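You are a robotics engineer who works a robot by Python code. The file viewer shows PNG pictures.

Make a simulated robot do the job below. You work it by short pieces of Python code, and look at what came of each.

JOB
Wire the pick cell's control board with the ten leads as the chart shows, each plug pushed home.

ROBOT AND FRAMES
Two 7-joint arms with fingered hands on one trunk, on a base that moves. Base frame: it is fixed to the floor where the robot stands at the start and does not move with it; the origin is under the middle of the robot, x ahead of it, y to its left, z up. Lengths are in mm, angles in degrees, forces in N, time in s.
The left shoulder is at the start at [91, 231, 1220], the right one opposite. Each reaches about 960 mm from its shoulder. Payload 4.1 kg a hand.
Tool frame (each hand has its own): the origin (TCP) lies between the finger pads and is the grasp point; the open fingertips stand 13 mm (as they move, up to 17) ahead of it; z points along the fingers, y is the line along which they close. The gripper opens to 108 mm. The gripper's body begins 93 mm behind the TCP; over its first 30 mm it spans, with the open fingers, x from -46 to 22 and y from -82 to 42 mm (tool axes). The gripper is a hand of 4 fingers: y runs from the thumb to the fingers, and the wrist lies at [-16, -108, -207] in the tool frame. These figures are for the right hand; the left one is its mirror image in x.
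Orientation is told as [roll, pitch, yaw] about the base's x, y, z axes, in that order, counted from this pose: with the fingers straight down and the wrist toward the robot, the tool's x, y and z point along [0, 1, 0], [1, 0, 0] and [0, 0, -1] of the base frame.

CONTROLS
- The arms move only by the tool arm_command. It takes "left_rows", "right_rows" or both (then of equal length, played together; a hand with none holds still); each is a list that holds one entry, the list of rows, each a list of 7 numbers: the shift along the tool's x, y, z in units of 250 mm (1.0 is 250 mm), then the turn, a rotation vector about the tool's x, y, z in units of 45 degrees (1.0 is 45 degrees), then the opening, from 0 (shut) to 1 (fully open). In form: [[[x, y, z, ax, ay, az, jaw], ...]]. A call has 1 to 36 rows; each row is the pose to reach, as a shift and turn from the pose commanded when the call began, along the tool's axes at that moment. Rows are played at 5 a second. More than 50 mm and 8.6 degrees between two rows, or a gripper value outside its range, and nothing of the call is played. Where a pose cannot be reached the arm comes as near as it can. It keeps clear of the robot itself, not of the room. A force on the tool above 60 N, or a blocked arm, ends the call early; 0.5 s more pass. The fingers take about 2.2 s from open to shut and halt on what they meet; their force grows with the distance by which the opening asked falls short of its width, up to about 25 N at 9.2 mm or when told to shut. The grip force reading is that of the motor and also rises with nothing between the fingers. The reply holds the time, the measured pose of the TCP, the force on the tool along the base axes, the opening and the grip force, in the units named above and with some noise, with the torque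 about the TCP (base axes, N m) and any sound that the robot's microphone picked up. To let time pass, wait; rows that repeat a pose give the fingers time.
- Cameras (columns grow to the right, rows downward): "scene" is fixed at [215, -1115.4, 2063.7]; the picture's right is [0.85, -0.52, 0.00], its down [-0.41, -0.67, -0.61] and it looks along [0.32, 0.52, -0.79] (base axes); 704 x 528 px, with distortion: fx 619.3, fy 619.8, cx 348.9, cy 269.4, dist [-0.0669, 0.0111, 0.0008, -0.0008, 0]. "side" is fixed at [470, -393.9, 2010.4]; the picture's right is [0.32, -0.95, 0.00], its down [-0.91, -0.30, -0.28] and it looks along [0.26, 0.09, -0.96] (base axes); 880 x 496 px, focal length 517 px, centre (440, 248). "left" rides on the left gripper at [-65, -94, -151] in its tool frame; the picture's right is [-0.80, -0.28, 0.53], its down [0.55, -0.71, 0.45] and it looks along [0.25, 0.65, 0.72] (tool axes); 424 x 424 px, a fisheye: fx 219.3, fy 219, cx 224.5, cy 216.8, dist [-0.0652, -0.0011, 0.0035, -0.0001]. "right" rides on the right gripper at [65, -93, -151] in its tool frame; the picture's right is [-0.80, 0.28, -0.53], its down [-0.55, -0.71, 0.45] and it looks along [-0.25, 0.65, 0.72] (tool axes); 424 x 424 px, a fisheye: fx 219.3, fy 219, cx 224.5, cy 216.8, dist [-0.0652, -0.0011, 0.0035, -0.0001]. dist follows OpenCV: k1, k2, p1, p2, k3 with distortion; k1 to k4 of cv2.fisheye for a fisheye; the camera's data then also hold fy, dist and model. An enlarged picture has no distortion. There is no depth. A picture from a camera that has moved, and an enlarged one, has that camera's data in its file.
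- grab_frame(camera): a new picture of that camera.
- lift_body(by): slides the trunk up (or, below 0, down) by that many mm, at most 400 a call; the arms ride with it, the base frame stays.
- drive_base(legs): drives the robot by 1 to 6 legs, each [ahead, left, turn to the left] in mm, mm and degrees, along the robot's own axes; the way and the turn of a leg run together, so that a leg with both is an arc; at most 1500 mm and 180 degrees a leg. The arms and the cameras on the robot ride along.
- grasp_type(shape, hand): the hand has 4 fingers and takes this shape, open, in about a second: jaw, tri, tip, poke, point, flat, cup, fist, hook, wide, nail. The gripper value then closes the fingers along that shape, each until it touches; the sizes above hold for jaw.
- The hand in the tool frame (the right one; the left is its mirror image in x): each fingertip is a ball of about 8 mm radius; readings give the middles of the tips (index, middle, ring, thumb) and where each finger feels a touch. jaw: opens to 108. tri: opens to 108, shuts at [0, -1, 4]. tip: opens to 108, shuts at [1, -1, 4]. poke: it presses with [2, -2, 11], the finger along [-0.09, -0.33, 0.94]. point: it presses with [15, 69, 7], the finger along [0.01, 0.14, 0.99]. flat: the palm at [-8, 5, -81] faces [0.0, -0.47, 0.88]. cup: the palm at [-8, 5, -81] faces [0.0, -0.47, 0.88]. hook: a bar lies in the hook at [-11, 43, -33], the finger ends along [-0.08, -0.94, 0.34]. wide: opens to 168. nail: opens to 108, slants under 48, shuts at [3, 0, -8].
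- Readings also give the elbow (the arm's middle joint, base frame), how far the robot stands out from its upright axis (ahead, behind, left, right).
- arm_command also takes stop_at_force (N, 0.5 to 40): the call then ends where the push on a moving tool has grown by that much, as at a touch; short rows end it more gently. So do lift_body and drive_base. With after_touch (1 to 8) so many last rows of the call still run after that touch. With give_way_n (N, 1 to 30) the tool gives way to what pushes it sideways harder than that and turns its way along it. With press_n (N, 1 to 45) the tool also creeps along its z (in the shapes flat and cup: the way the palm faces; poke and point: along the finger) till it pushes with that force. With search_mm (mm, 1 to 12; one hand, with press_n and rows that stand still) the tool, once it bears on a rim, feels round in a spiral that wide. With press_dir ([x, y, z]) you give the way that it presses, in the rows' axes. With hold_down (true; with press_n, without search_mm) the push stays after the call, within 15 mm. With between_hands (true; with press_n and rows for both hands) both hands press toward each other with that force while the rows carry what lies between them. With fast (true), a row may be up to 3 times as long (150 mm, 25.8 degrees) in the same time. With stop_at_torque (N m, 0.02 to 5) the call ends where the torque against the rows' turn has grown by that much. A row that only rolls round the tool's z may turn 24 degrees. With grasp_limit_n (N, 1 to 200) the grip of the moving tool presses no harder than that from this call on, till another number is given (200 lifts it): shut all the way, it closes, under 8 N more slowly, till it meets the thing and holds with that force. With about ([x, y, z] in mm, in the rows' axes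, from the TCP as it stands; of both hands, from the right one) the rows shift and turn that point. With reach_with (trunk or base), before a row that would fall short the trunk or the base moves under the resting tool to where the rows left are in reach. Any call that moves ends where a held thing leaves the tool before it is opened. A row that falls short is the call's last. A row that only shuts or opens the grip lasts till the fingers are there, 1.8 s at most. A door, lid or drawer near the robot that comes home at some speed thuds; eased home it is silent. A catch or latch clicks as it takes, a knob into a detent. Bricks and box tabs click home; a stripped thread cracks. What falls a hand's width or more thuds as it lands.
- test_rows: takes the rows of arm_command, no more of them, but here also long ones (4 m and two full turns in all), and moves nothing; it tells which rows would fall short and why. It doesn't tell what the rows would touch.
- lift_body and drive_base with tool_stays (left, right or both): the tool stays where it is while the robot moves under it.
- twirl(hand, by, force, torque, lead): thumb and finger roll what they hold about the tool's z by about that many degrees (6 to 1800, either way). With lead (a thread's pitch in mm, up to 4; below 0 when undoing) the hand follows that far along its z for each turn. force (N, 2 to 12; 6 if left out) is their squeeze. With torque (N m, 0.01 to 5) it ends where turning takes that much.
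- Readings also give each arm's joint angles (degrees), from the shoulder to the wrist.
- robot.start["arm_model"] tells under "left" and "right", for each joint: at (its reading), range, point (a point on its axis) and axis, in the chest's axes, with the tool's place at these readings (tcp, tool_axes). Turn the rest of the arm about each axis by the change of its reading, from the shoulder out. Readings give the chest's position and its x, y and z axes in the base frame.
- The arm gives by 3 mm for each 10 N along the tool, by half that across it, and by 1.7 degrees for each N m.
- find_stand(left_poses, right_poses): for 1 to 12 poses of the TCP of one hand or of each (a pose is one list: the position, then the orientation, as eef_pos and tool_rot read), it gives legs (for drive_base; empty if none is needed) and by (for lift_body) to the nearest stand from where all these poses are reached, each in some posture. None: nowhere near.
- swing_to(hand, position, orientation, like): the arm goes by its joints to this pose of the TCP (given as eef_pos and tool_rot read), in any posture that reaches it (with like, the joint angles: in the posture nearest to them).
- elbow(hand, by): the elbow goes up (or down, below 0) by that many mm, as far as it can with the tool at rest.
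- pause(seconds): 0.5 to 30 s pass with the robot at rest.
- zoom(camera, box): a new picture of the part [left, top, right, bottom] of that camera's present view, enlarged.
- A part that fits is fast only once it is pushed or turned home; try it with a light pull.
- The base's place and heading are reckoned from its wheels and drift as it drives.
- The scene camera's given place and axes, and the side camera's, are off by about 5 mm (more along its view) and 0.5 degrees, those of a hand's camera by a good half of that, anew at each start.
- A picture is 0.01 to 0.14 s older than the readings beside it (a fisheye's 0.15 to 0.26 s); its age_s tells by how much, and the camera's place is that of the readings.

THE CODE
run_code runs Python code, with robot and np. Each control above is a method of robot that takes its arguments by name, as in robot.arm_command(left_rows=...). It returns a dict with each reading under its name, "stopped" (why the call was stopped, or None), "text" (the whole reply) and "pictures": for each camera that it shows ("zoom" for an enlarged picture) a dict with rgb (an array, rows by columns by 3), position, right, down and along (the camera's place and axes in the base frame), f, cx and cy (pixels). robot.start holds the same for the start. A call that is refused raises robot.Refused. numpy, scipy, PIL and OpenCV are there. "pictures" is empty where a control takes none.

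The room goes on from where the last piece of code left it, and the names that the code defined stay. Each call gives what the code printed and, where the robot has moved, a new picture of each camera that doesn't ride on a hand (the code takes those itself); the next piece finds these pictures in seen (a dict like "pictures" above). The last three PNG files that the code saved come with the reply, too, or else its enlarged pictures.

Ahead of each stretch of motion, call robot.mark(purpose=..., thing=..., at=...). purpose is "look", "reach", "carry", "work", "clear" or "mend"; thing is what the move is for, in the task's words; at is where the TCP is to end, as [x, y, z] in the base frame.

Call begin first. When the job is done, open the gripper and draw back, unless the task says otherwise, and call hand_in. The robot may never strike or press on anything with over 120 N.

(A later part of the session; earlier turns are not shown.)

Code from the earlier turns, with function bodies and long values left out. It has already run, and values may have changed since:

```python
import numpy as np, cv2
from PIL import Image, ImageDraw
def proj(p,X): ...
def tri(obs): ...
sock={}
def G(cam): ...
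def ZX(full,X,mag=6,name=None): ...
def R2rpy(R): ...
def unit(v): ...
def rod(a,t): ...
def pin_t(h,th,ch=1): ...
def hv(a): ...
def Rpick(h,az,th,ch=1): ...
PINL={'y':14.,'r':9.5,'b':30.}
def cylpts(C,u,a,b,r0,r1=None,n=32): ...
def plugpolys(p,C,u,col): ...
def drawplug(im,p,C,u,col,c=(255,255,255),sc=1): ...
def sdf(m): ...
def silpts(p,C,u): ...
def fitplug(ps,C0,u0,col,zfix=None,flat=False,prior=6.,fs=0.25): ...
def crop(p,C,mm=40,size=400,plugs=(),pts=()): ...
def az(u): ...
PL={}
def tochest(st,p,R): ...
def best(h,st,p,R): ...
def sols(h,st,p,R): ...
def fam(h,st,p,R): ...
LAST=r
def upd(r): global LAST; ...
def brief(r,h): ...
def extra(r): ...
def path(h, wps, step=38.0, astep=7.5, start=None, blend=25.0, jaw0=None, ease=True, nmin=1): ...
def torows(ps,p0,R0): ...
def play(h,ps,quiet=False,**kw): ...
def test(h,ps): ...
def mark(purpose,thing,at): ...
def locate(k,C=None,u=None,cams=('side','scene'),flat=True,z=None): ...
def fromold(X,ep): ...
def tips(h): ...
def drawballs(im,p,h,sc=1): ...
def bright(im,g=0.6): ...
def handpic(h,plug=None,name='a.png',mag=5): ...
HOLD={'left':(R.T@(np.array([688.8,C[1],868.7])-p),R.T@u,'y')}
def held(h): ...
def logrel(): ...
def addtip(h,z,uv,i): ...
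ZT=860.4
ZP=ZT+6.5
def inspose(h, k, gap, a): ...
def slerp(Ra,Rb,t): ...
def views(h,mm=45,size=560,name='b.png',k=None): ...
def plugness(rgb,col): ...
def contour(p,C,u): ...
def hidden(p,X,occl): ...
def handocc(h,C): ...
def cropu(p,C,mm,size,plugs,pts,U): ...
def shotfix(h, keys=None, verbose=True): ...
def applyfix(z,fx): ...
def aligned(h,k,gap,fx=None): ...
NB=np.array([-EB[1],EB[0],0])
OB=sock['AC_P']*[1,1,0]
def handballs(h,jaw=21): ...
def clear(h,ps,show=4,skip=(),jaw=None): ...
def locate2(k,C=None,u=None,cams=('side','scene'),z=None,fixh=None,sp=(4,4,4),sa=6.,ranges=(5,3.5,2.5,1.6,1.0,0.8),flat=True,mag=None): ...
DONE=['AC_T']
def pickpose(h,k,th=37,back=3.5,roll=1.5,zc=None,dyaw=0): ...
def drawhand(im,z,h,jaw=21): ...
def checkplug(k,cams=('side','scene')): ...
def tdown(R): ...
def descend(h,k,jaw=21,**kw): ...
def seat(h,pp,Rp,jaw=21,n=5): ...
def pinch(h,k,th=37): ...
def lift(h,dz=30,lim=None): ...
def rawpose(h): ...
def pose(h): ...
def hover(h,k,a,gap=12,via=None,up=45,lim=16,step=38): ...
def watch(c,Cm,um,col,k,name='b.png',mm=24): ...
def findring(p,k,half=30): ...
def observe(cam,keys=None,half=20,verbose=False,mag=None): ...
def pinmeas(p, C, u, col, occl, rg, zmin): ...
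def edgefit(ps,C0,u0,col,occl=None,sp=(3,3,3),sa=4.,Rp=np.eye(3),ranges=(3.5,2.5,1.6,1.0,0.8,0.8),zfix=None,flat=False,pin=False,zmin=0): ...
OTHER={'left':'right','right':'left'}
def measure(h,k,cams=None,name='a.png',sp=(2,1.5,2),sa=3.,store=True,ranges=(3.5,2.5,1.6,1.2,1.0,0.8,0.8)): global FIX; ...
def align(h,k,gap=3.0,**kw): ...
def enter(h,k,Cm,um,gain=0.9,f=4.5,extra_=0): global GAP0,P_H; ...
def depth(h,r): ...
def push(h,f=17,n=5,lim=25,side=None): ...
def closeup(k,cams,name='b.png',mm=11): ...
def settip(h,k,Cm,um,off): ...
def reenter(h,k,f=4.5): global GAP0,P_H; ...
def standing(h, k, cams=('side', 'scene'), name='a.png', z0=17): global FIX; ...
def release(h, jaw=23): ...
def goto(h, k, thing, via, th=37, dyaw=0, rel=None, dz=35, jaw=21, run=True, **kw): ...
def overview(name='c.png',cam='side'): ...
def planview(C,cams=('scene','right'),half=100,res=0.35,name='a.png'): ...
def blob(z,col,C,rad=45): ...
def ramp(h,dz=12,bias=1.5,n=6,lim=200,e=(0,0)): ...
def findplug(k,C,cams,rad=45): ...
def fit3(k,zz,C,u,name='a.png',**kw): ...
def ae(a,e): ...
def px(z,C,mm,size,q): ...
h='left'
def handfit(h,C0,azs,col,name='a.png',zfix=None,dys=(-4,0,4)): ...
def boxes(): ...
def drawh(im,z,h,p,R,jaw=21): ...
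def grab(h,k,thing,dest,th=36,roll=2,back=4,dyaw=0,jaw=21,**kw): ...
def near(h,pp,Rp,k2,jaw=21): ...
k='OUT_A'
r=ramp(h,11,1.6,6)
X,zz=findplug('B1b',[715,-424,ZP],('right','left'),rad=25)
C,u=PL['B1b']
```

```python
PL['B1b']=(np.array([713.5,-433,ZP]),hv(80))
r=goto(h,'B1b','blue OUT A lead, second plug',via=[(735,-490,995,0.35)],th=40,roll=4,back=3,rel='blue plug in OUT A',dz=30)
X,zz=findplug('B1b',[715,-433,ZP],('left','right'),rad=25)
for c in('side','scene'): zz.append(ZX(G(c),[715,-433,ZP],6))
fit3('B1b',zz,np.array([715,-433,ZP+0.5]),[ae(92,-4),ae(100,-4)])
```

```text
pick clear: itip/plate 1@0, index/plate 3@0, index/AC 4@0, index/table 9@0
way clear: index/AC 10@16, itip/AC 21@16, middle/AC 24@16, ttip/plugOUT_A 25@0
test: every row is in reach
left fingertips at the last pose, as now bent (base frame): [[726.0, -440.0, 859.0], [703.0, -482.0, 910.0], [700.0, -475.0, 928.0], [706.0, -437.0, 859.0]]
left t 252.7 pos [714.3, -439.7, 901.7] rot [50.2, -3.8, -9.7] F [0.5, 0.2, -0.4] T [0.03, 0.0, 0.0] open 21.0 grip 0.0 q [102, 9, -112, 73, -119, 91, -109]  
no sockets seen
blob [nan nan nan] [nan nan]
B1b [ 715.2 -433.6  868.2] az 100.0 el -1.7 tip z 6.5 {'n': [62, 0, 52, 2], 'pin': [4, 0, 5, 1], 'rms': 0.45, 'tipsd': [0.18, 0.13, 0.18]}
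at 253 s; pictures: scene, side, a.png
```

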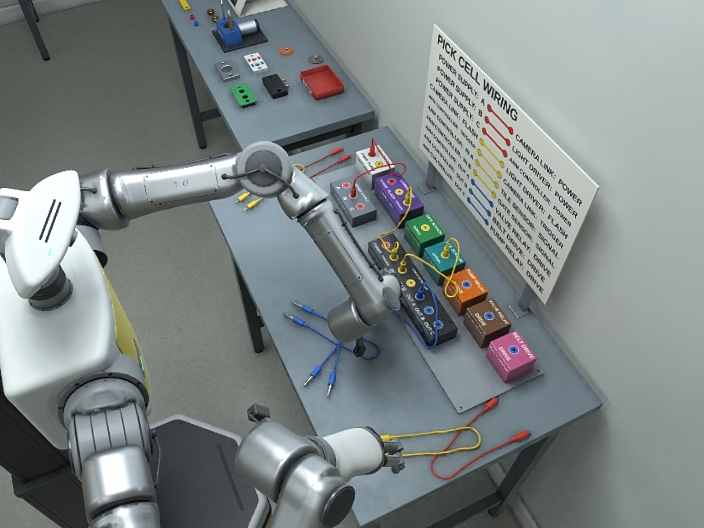

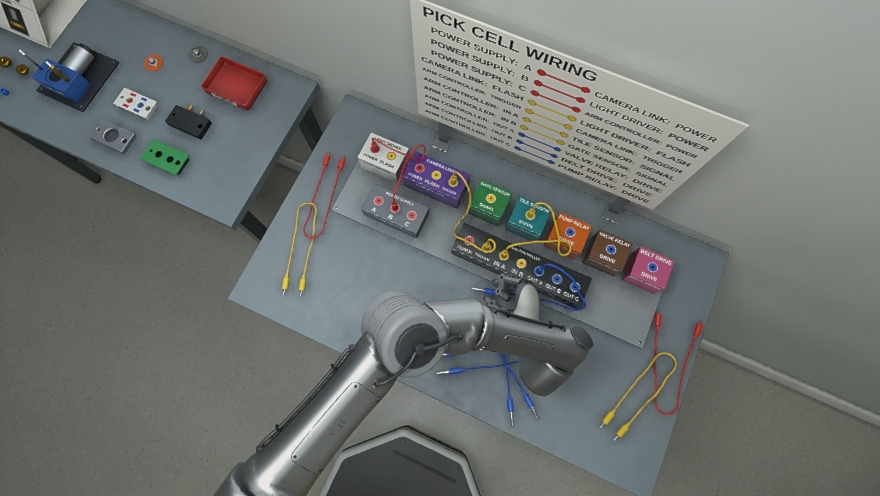

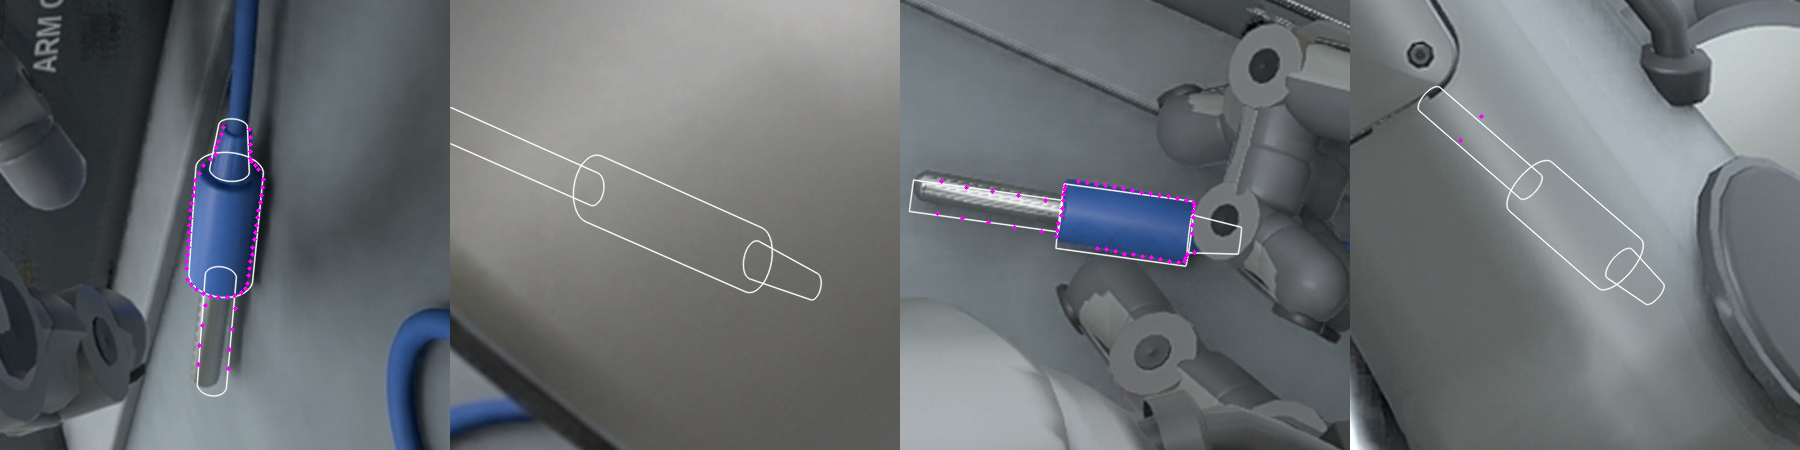

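```python
PL['B1b']=(np.array([713.5,-433,ZP]),hv(80))
pp,Rp=descend(h,'B1b',th=40,roll=4,back=3); seat(h,pp,Rp); print(LAST['left_fingertips'])
handpic(h,None,'a.png'); Image.fromarray(bright(crop(ZX(G('side'),[715,-433,ZP],6),np.array([720,-440,ZP]),50,600),0.8)).save('b.png')
```

```text
left t 254.3 pos [713.3, -437.2, 872.0] rot [50.2, -4.2, -10.2] F [-0.5, 0.8, 1.7] T [0.06, 0.03, 0.0] open 21.0 grip 0.1 q [99, 8, -112, 71, -122, 91, -108]  
 miss [ 2.3  0.8 -1.4] touch [None, None, None, [-3.4, -21.8, 13.1]]
left t 255.6 pos [712.4, -439.4, 872.0] rot [50.1, -4.1, -10.3] F [0.1, -0.4, 0.7] T [0.04, -0.03, 0.01] open 21.0 grip 0.1 q [99, 8, -112, 71, -122, 91, -108]  
 tips z [10.7  9.3] touch [None, None, None, [-3.3, -22.7, 12.2]] mean [0.61, 0.05, 3.36]
[[0.1, 18.4, 5.0], [8.4, -3.1, -50.8], [26.7, -7.5, -60.9], [0.4, -20.5, 3.2]]
at 256 s; pictures: scene, side, a.png, b.png
```

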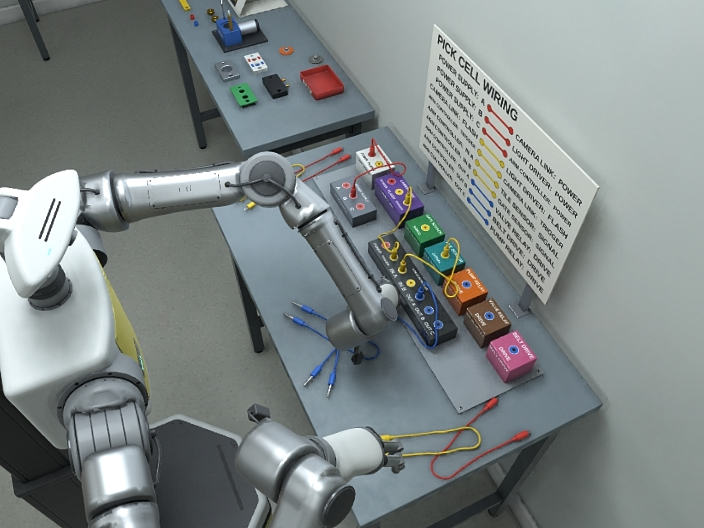

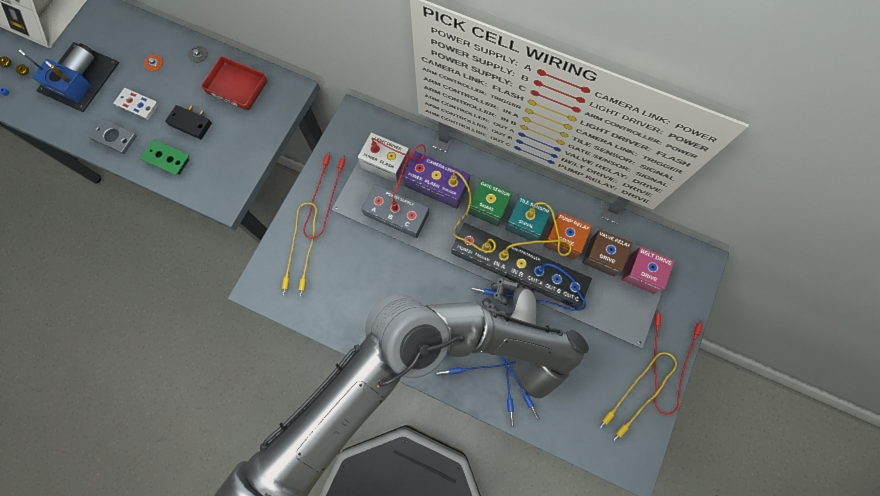

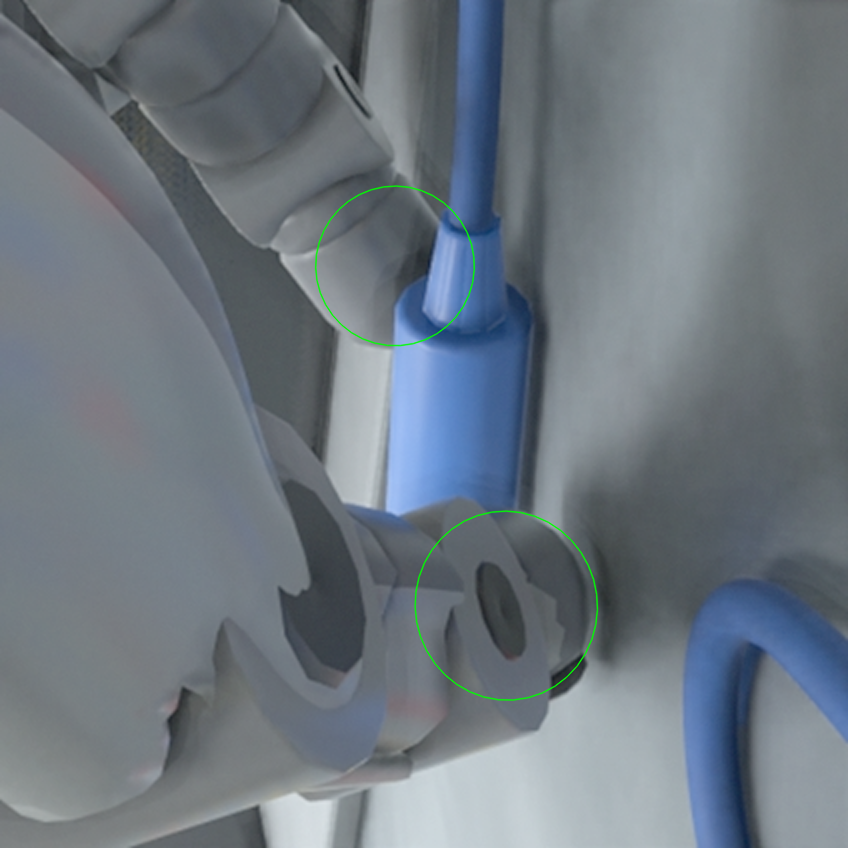

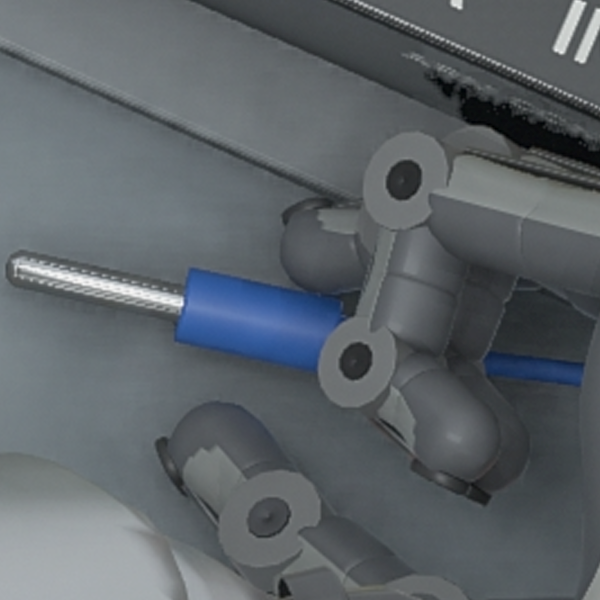

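```python
p,R=pose(h); R2=rod(hv(80),np.radians(3.5))@R; print(R2rpy(R2))
p2=p-NB*3+[0,1,-1.0]
r=play(h,[((p+p2)/2,slerp(R,R2,.5),21),(p2,R2,21),(p2,R2,21)],quiet=True,press_n=3,press_dir=tdown(R)); brief(r,h); print(tips(h)[[0,3],2]-ZT,r['left_touch'])
PL['B1b']=(np.array([712,-433.5,ZP]),hv(82))
pinch(h,'B1b'); print(' tips z',tips(h)[[0,3],2]-ZT)
mark('carry','blue OUT A lead, second plug to VALVE RELAY',sock['VALVE']+[0,0,60])
p,R=pose(h); r=play(h,[(p+np.array(d,float),R,0) for d in([0,0,2],[-1,0,6],[-3,0,11],[-4,0,14],[-4,0,14])],quiet=True,grasp_limit_n=12); brief(r,h); print(r['left_touch'],r['left_fingertips'])
handpic(h,held(h))
```

```text
[ 50.1  -0.7 -10.2]
left t 256.4 pos [708.6, -438.2, 870.5] rot [49.7, -0.5, -10.3] F [0.6, -0.4, 4.4] T [0.06, 0.01, 0.0] open 20.8 grip 0.0 q [99, 8, -111, 71, -120, 90, -111]  
[7.4 9.5] [[-2.6, 19.5, 12.6], None, None, [-3.7, -20.4, 13.5]]
left t 257.3 pos [709.4, -438.5, 871.1] rot [49.8, -0.6, -10.3] F [0.5, -0.9, 4.5] T [0.01, -0.04, -0.03] open 4.6 grip 6.1 q [99, 9, -111, 71, -120, 90, -111]  
 touch [[-3.0, 10.7, 10.2], None, None, [-1.1, -10.3, 7.9]] tips [[-1.1, 11.4, 5.5], [0.1, -13.6, 3.6]]
 hold [0.5 0.2 8. ] [0.645, -0.038, 0.763]
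 tips z [7.  8.9]
left t 258.6 pos [705.4, -436.6, 885.2] rot [49.7, -0.5, -10.3] F [0.4, 0.5, 0.0] T [-0.01, 0.01, -0.01] open 5.7 grip 5.3 q [100, 10, -111, 73, -119, 91, -111]  
[[-2.4, 5.3, 4.4], None, None, [-0.2, -7.8, 4.7]] [[-1.1, 10.0, 4.7], [8.8, -3.5, -61.5], [27.6, -4.9, -70.2], [-0.1, -13.4, 3.2]]
at 259 s; pictures: scene, side, a.png
```

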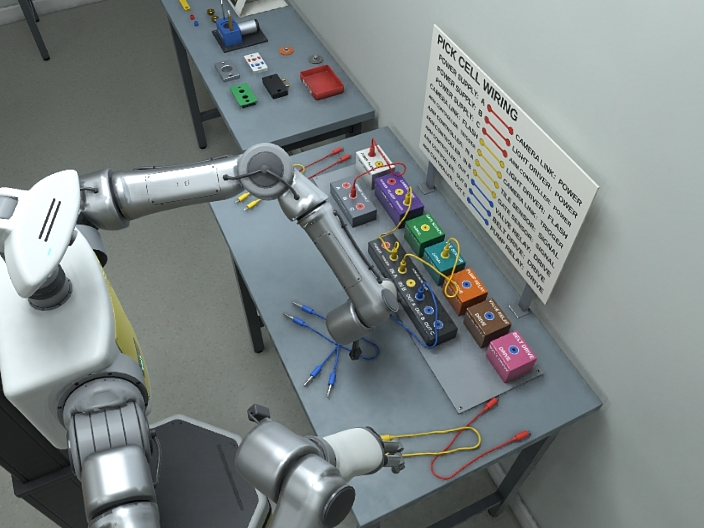

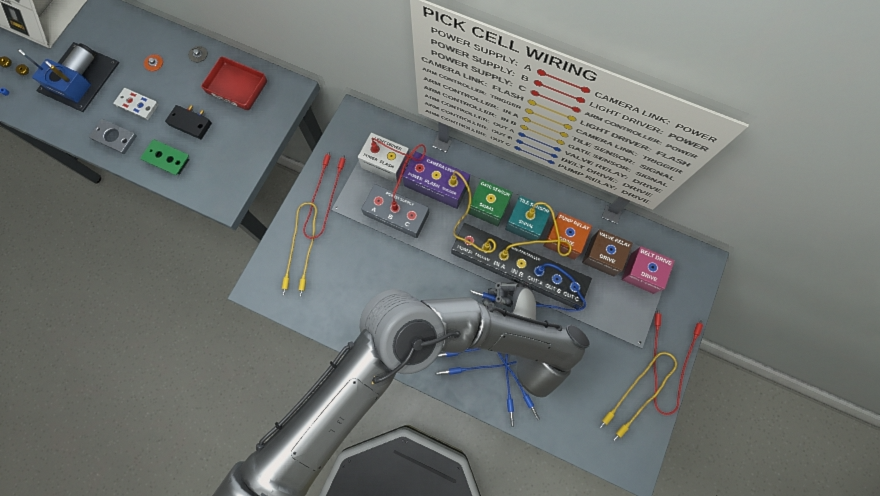

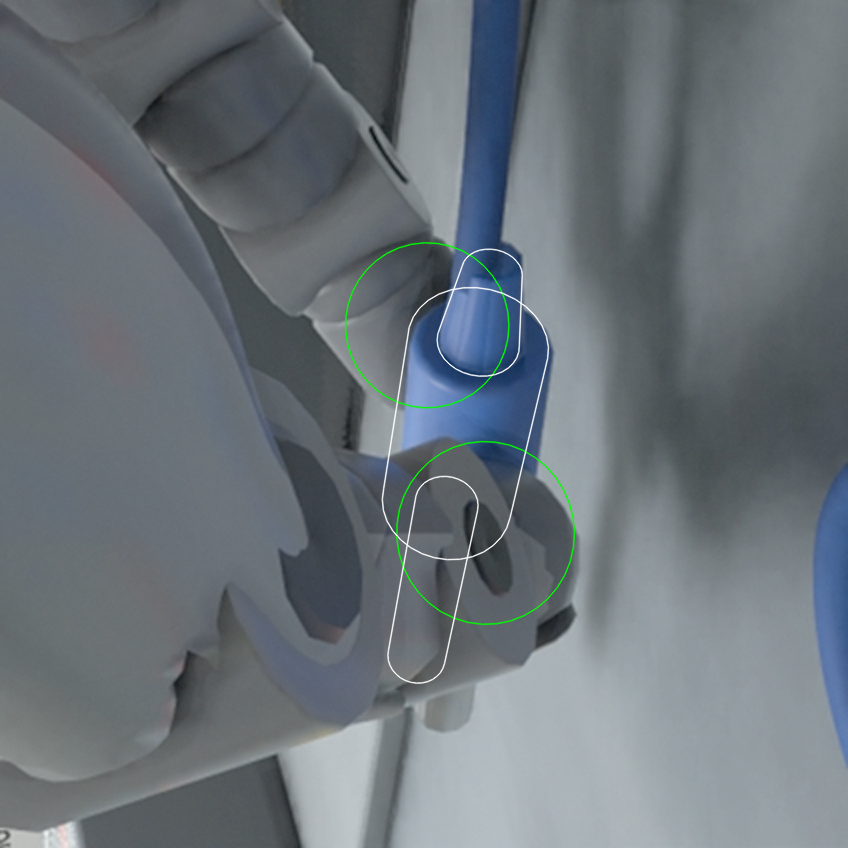

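```python
k='VALVE'; HOLD[h]=(np.array([0.5,-2.0,8.5]),unit(pin_t(h,37)+[0,-0.06,0]),'b')
via=[(705,-470,975,0.12),(770,-590,1060,0.55),(850,-680,1055,0.95)]
p,R=pose(h)
for a in (-30,-40,-50):
    ph,Rh=inspose(h,k,14,a); wps=[(np.array(v[:3],float),slerp(R,Rh,v[3]),0) for v in via]; ps=path(h,wps+[(ph,Rh,0),(ph-[0,0,55],Rh,0)]); print(a,len(ps)); clear(h,ps[:-3]); test(h,ps);
```

```text
-30 19
clear: index/AC 16@0
test: left hand would fall short: row 18, 19 (row 18: joint 5 at its end (1 is at the shoulder); short by 15.0 mm and 0.0 degrees; another posture of the arm reaches the last pose; with reach_with the robot looks for a place from which the rows are in reach)
left fingertips at the last pose, as now bent (base frame): [[880.0, -648.0, 934.0], [831.0, -634.0, 980.0], [814.0, -624.0, 976.0], [865.0, -667.0, 933.0]]
-40 19
clear: index/AC 16@0
test: every row is in reach
left fingertips at the last pose, as now bent (base frame): [[882.0, -649.0, 934.0], [836.0, -627.0, 980.0], [821.0, -614.0, 976.0], [863.0, -665.0, 933.0]]
-50 18
clear: index/AC 17@0
test: every row is in reach
left fingertips at the last pose, as now bent (base frame): [[883.0, -650.0, 934.0], [842.0, -620.0, 980.0], [830.0, -606.0, 976.0], [862.0, -663.0, 933.0]]
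at 259 s; pictures: scene, side
```

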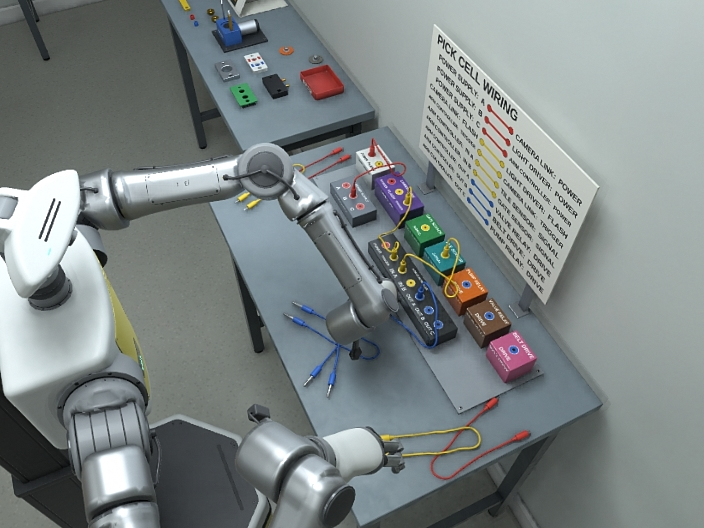

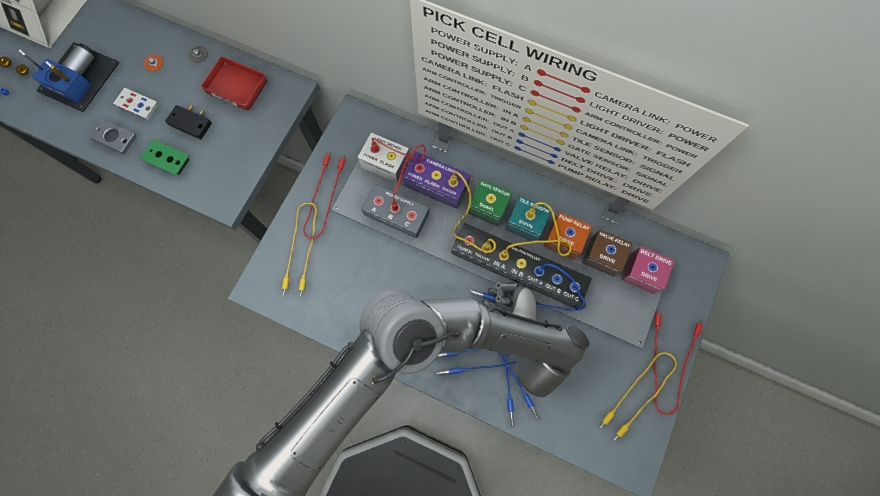

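```python
r=hover(h,k,-52,gap=14,via=via,lim=12); print(r['left_fingertips'])
Cm,um=measure(h,k,sa=4)
```

```text
clear: index/AC 17@0
test: every row is in reach
left fingertips at the last pose, as now bent (base frame): [[883.0, -651.0, 989.0], [843.0, -620.0, 1035.0], [831.0, -604.0, 1031.0], [862.0, -662.0, 988.0]]
left t 263.3 pos [873.2, -652.1, 992.2] rot [-36.8, -3.8, 33.7] F [-0.5, 0.4, 0.0] T [0.02, 0.02, -0.01] open 3.5 grip 5.8 q [97, 7, -89, 41, -126, 57, -57]  
 touch [[-1.6, 4.7, 4.8], None, None, [-0.5, -7.0, 4.1]] None
[[-1.4, 10.5, 6.5], [8.8, -1.5, -62.7], [27.6, -4.9, -70.2], [0.5, -12.8, 2.8]]
shot 5 shift [-1.3 -1.  -0.8] rot [0.05, 0.09, 0.12] res 0.08
shot 8 shift [ 0.5 -0.7 -1.2] rot [0.09, -0.01, 0.19] res 0.1
plug in tool [-2.  -5.8  3.1] theta 42.0 side -12.7 {'n': [28, 7, 31, 24], 'pin': [0, 0, 2, 4], 'rms': 0.19, 'tipsd': [0.55, 0.2, 0.3]}
tip - socket [-12.4  -3.8  19.4] lean xy deg [-10.4  -0.8]
at 263 s; pictures: scene, side, a.png
```

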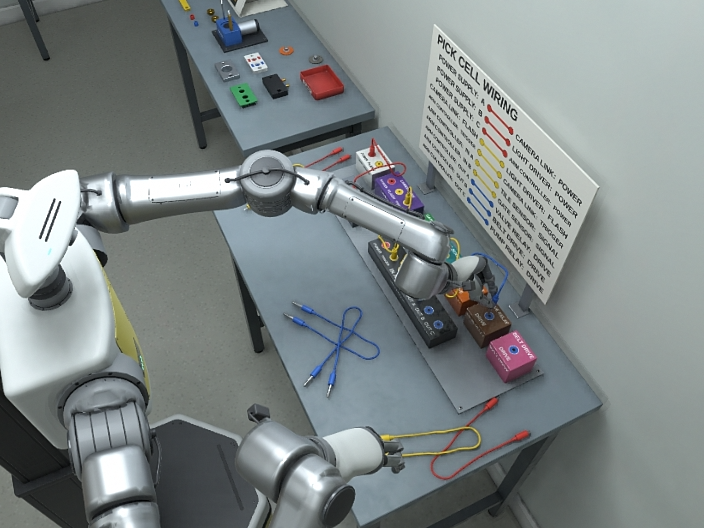

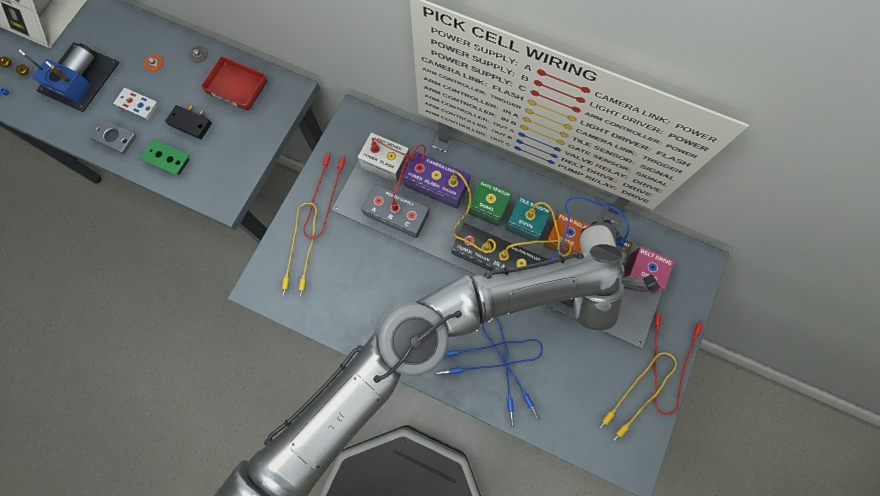

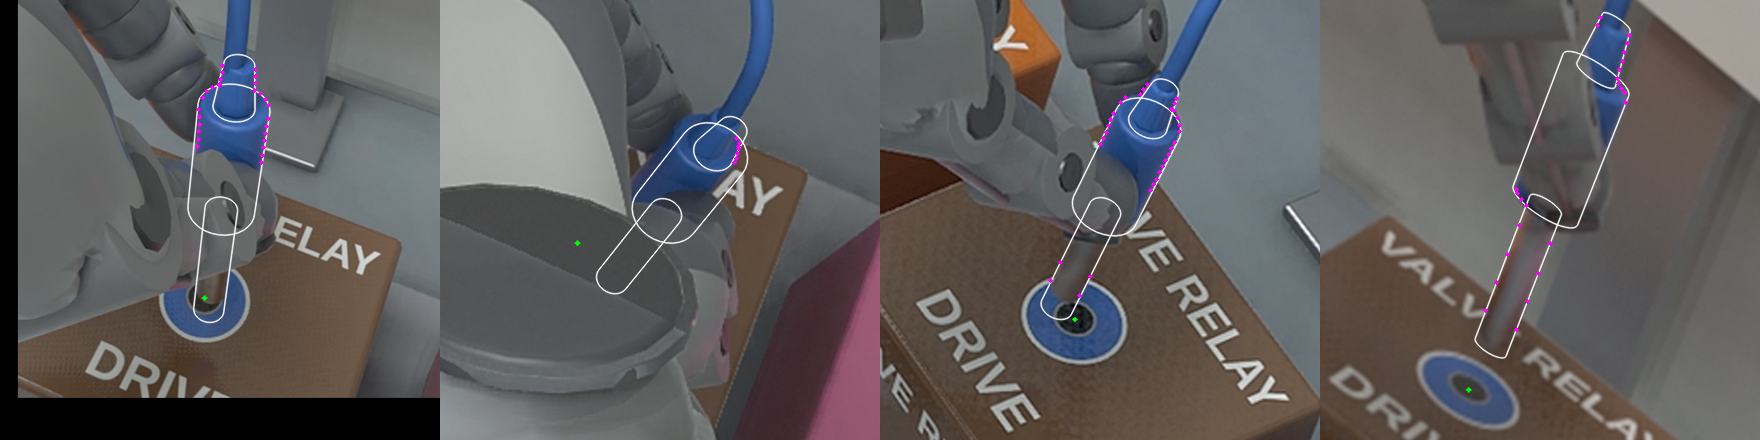

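```python
HOLD[h]=(np.array([1.0,-3.0,6.5]),unit(pin_t(h,43)+[0,-0.17,0]),'b')
Cm,um=measure(h,k,sa=6,sp=(2,1.5,2))
C=np.array([870,-600,950.]); ims=[]
for c in ('side','scene','right'):
    z=ZX(G(c),C,4 if c!='right' else 3); ims.append(bright(crop(z,C,140,600),0.8))
Image.fromarray(np.hstack(ims)).save('b.png')
```

```text
shot 5 shift [-1.3 -1.  -0.8] rot [0.05, 0.09, 0.12] res 0.09
shot 8 shift [ 0.5 -0.7 -1.2] rot [0.09, -0.01, 0.19] res 0.09
plug in tool [-0.7 -3.4  6.7] theta 44.4 side -17.3 {'n': [28, 32, 7, 20], 'pin': [0, 0, 1, 4], 'rms': 0.17, 'tipsd': [0.83, 0.23, 0.36]}
tip - socket [-13.3  -3.7  16.8] lean xy deg [-15.4  -1.5]
at 263 s; pictures: a.png, b.png
```

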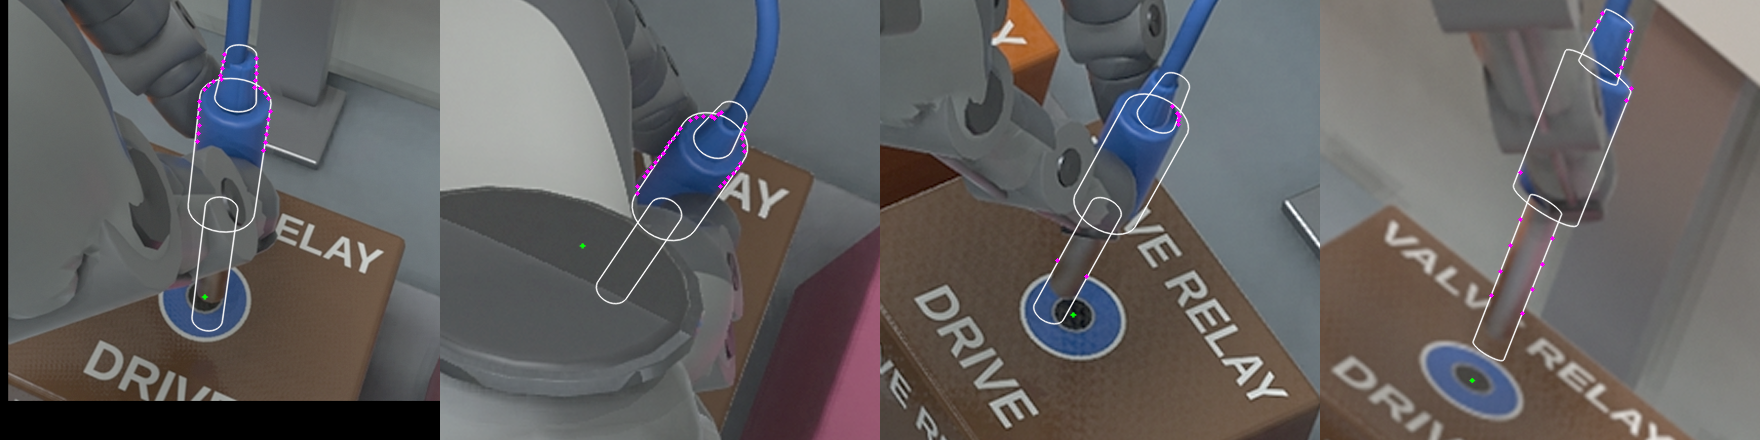

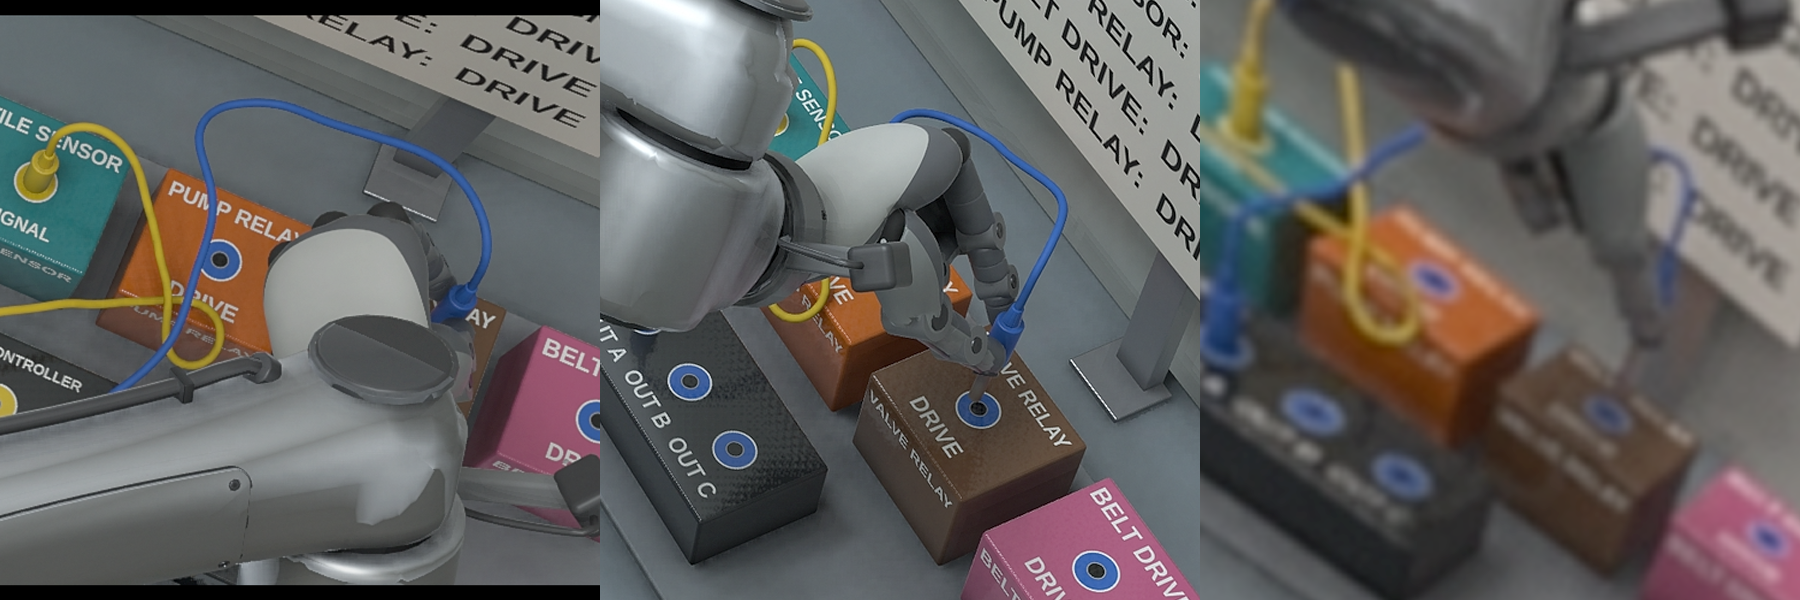

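```python
def getviews(h,k,C0,u0,col):
    global FIX
    fx=shotfix(h,verbose=False); FIX=fx; ps=[applyfix(ZX(G(h),C0,5),fx)]+[ZX(G(c),C0,6) for c in('side','scene')]
    c=OTHER[h]; f=G(c); d=C0-f['position']; dist=np.linalg.norm(d)
    if d@f['along']/dist>0.3:
        nr=sorted([a for a in sock if a not in DONE],key=lambda a:np.linalg.norm(sock[a]-C0))[:8]
        ps.append(applyfix(ZX(f,C0+u0*(PINL[col]/2+3),float(np.clip(dist/45,4,15))),shotfix(c,nr,False)))
    return ps
def multi(h,k,name='a.png',n=10,spread=(1.5,7),seed=0):
    C0,u0,col=held(h); ps=getviews(h,k,C0,u0,col); Rc,t,p=FIX; R=Rc@pose(h)[1]; c,ut,col=HOLD[h]; C0=p+t+R@c; u0=R@ut; rg=np.random.default_rng(seed); B=[]
    for i in range(n):
        u1=unit(u0+(rg.normal(size=3)*spread[1]/57.3 if i else 0)); C1=C0+(rg.normal(size=3)*spread[0] if i else 0)
        o=edgefit(ps,C1,u1,col,lambda C:handocc(h,C-R@ut*3.),sp=(3,3,3),sa=8,Rp=R,ranges=(3.5,2.5,1.6,1.2,1.0,0.8,0.8),pin=True,zmin=sock[k][2])
        B.append(((sum(o[2]['n'])+4*sum(o[2]['pin']))/(0.5+o[2]['rms']),o))
    B.sort(key=lambda a:-a[0])
    for s,o in B[:4]: print(round(s),'tool',R.T@(o[0]-p-t),'tip',o[0]+o[1]*(13+PINL[col])-sock[k],'lean',np.degrees(o[1][:2]),o[2])
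    C,u,info,U=B[0][1]; HOLD[h]=(R.T@(C-p-t),R.T@u,col); mm=31+PINL[col]*0.4
    Image.fromarray(np.hstack([bright(cropu(z,C+u*(PINL[col]*0.5+1),mm,440,[(C,u,col)],[sock[k]],a),0.75) for z,a in zip(ps,U)])).save(name); return C,u
HOLD[h]=(np.array([0.5,-3.0,5.5]),unit(pin_t(h,42)+[0,-0.13,0]),'b')
Cm,um=multi(h,k,n=14)
```

```text
169 tool [-2.5 -5.8  2.3] tip [-11.7  -3.7  20.2] lean [-9.2 -0.6] {'n': [28, 5, 33, 20], 'pin': [0, 0, 2, 4], 'rms': 0.15, 'tipsd': [0.54, 0.2, 0.37]}
169 tool [-1.2 -3.9  4. ] tip [-12.8  -4.1  18.8] lean [-13.   -2.8] {'n': [5, 31, 34, 16], 'pin': [0, 0, 2, 4], 'rms': 0.15, 'tipsd': [0.58, 0.22, 0.26]}
168 tool [-1.2 -3.9  4. ] tip [-13.   -4.1  18.9] lean [-13.2  -2.8] {'n': [6, 31, 34, 16], 'pin': [0, 0, 2, 4], 'rms': 0.16, 'tipsd': [0.57, 0.22, 0.24]}
168 tool [-2.6 -5.9  2.2] tip [-11.7  -3.6  20.3] lean [-9.2 -0.5] {'n': [28, 5, 33, 19], 'pin': [0, 0, 2, 4], 'rms': 0.15, 'tipsd': [0.56, 0.2, 0.41]}
at 263 s; pictures: a.png
```

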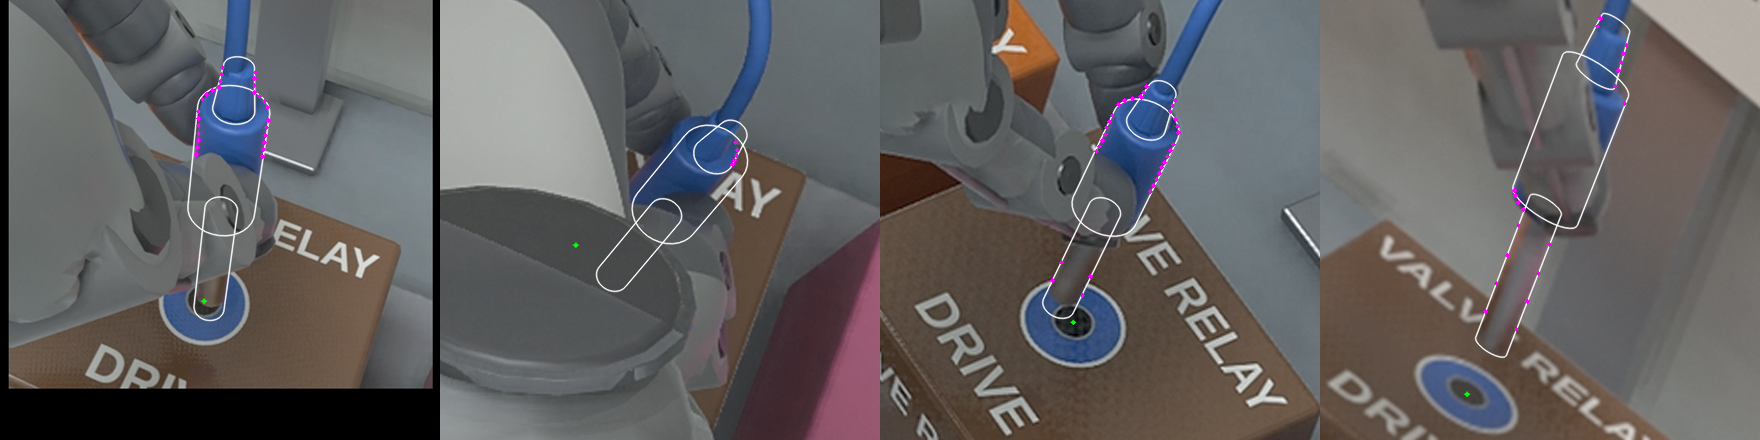

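```python
ps=getviews(h,k,Cm,um,'b')
def cropq(p,C,mm,size):
    uv=proj(p,C)[0]; sc=((C-p['position'])@p['along'])/p['f']; kk=size/(2*mm/sc); q=dict(p); q['f']=p['f']*kk; q['cx']=(p['cx']-uv[0])*kk+size/2; q['cy']=(p['cy']-uv[1])*kk+size/2
    if 'fy' in q: q['fy']=p['fy']*kk
    q['rgb']=bright(crop(p,C,mm,size),0.7); return q
QS=[cropq(z,Cm+um*12,40,800) for z in ps]
Image.fromarray(np.hstack([q['rgb'] for q in QS[:2]])).save('a.png'); Image.fromarray(np.hstack([q['rgb'] for q in QS[2:]])).save('b.png')
print([proj(q,sock[k])[0] for q in QS]); print(observe('side',['VALVE','BELT','PUMP','OUT_B','OUT_C']),observe('scene',['VALVE','BELT','PUMP','OUT_B','OUT_C']))
```

```text
[array([366.2, 584.3]), array([222.1, 465.9]), array([336., 625.]), array([243.7, 776.8])]
{'BELT': array([ 0.1, -0.1,  0. ]), 'PUMP': array([ 0.1, -0.1,  0. ])} {'VALVE': array([-0.2,  0.1,  0. ]), 'BELT': array([-0.,  0.,  0.]), 'OUT_B': array([-0.1,  0. ,  0. ]), 'OUT_C': array([-0. ,  0.1,  0. ])}
at 263 s; pictures: a.png, b.png
```

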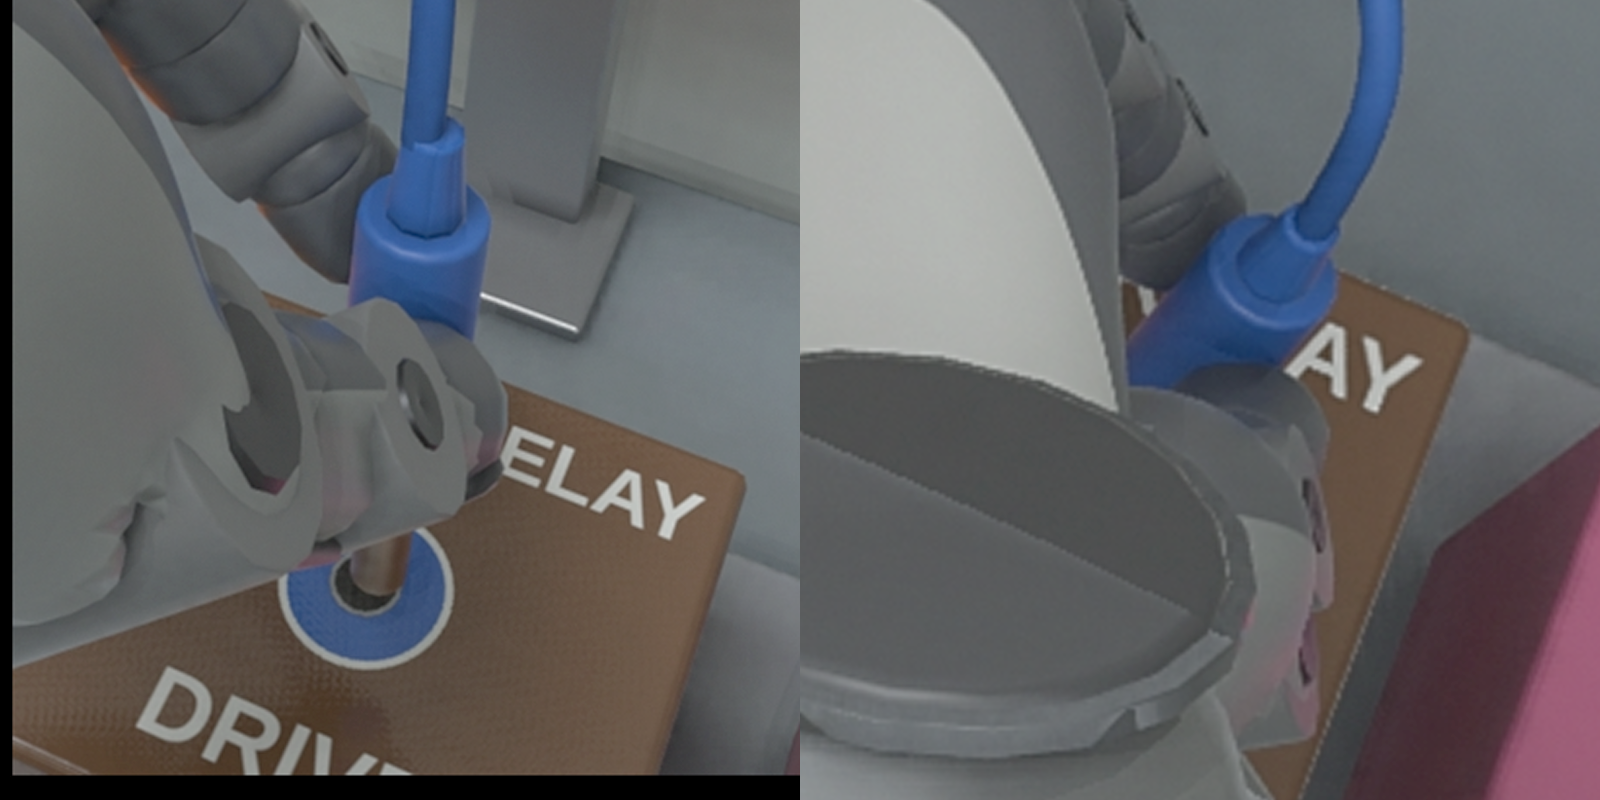

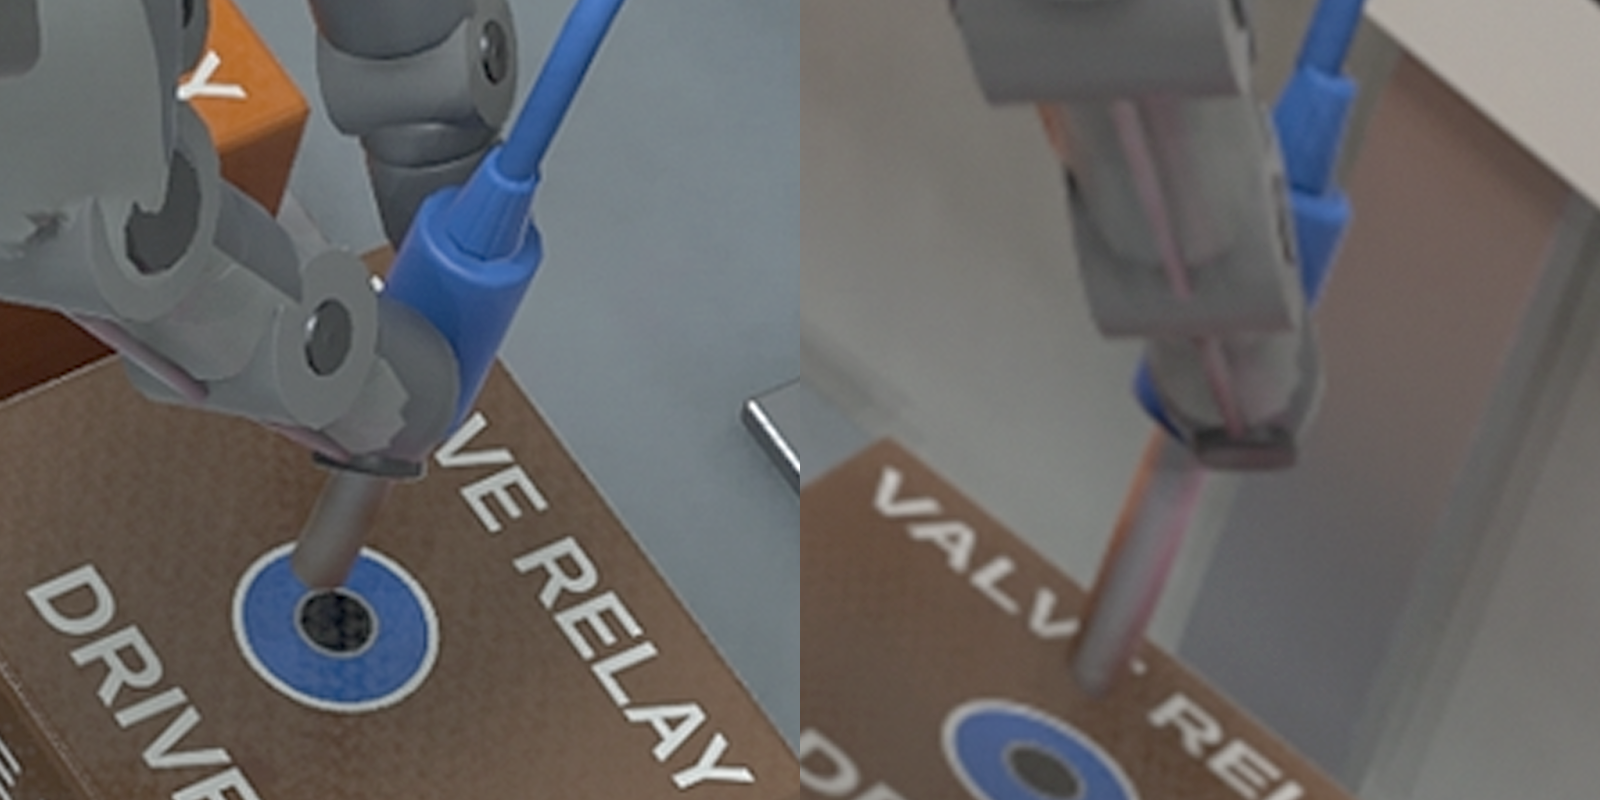

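```python
top=[(QS[0],[424,214]),(QS[1],[472,272]),(QS[2],[480,232])]
X,e=tri(top); print('top',X-sock[k],e)
for i in range(3): X2,e=tri([t for j,t in enumerate(top) if j!=i]); print(i,X2-sock[k],e)
tp=[(QS[0],[377,574]),(QS[2],[320,564]),(QS[3],[304,655])]
Y,e=tri(tp); print('tip',Y-sock[k],e,np.linalg.norm(X-Y),np.degrees(unit(Y-X)[:2]))
for i in range(3): X2,e=tri([t for j,t in enumerate(tp) if j!=i]); print(i,X2-sock[k],e)
print(observe('left'), FIX[1])
```

```text
top [-0.2 -1.9 72.7] [0.8362921426936853, 0.3001671502899695, 0.5765931543983187]
0 [-0.4 -1.5 73.2] [0.05094902918254232, 0.05094902918261748]
1 [-2.7 -3.1 76.1] [0.4156644049143434, 0.41566440491412704]
2 [ 0.9 -2.3 70.7] [0.23404569750315363, 0.23404569750309212]
tip [-10.5  -3.4  23.3] [0.21080231713893938, 0.47628855525552855, 0.36523871342950526] 50.46681990694084 [-11.7  -1.7]
0 [-10.1  -3.3  23.1] [0.39453710047166934, 0.39453710047154766]
1 [-10.7  -3.6  23.2] [0.17185217422831983, 0.17185217422826896]
2 [-11.3  -3.6  24.8] [0.24149800727848153, 0.24149800727831736]
{'CL_P': array([2.7, 1.9, 0. ]), 'VALVE': array([1.8, 1.2, 0. ]), 'BELT': array([1.6, 0.6, 0. ]), 'OUT_B': array([1.7, 1.4, 0. ]), 'OUT_C': array([1.6, 1.3, 0. ])} [-1.3 -1.  -0.8]
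at 263 s; pictures: 2586_zoom.png, 2587_zoom.png, 2588_zoom.png
```

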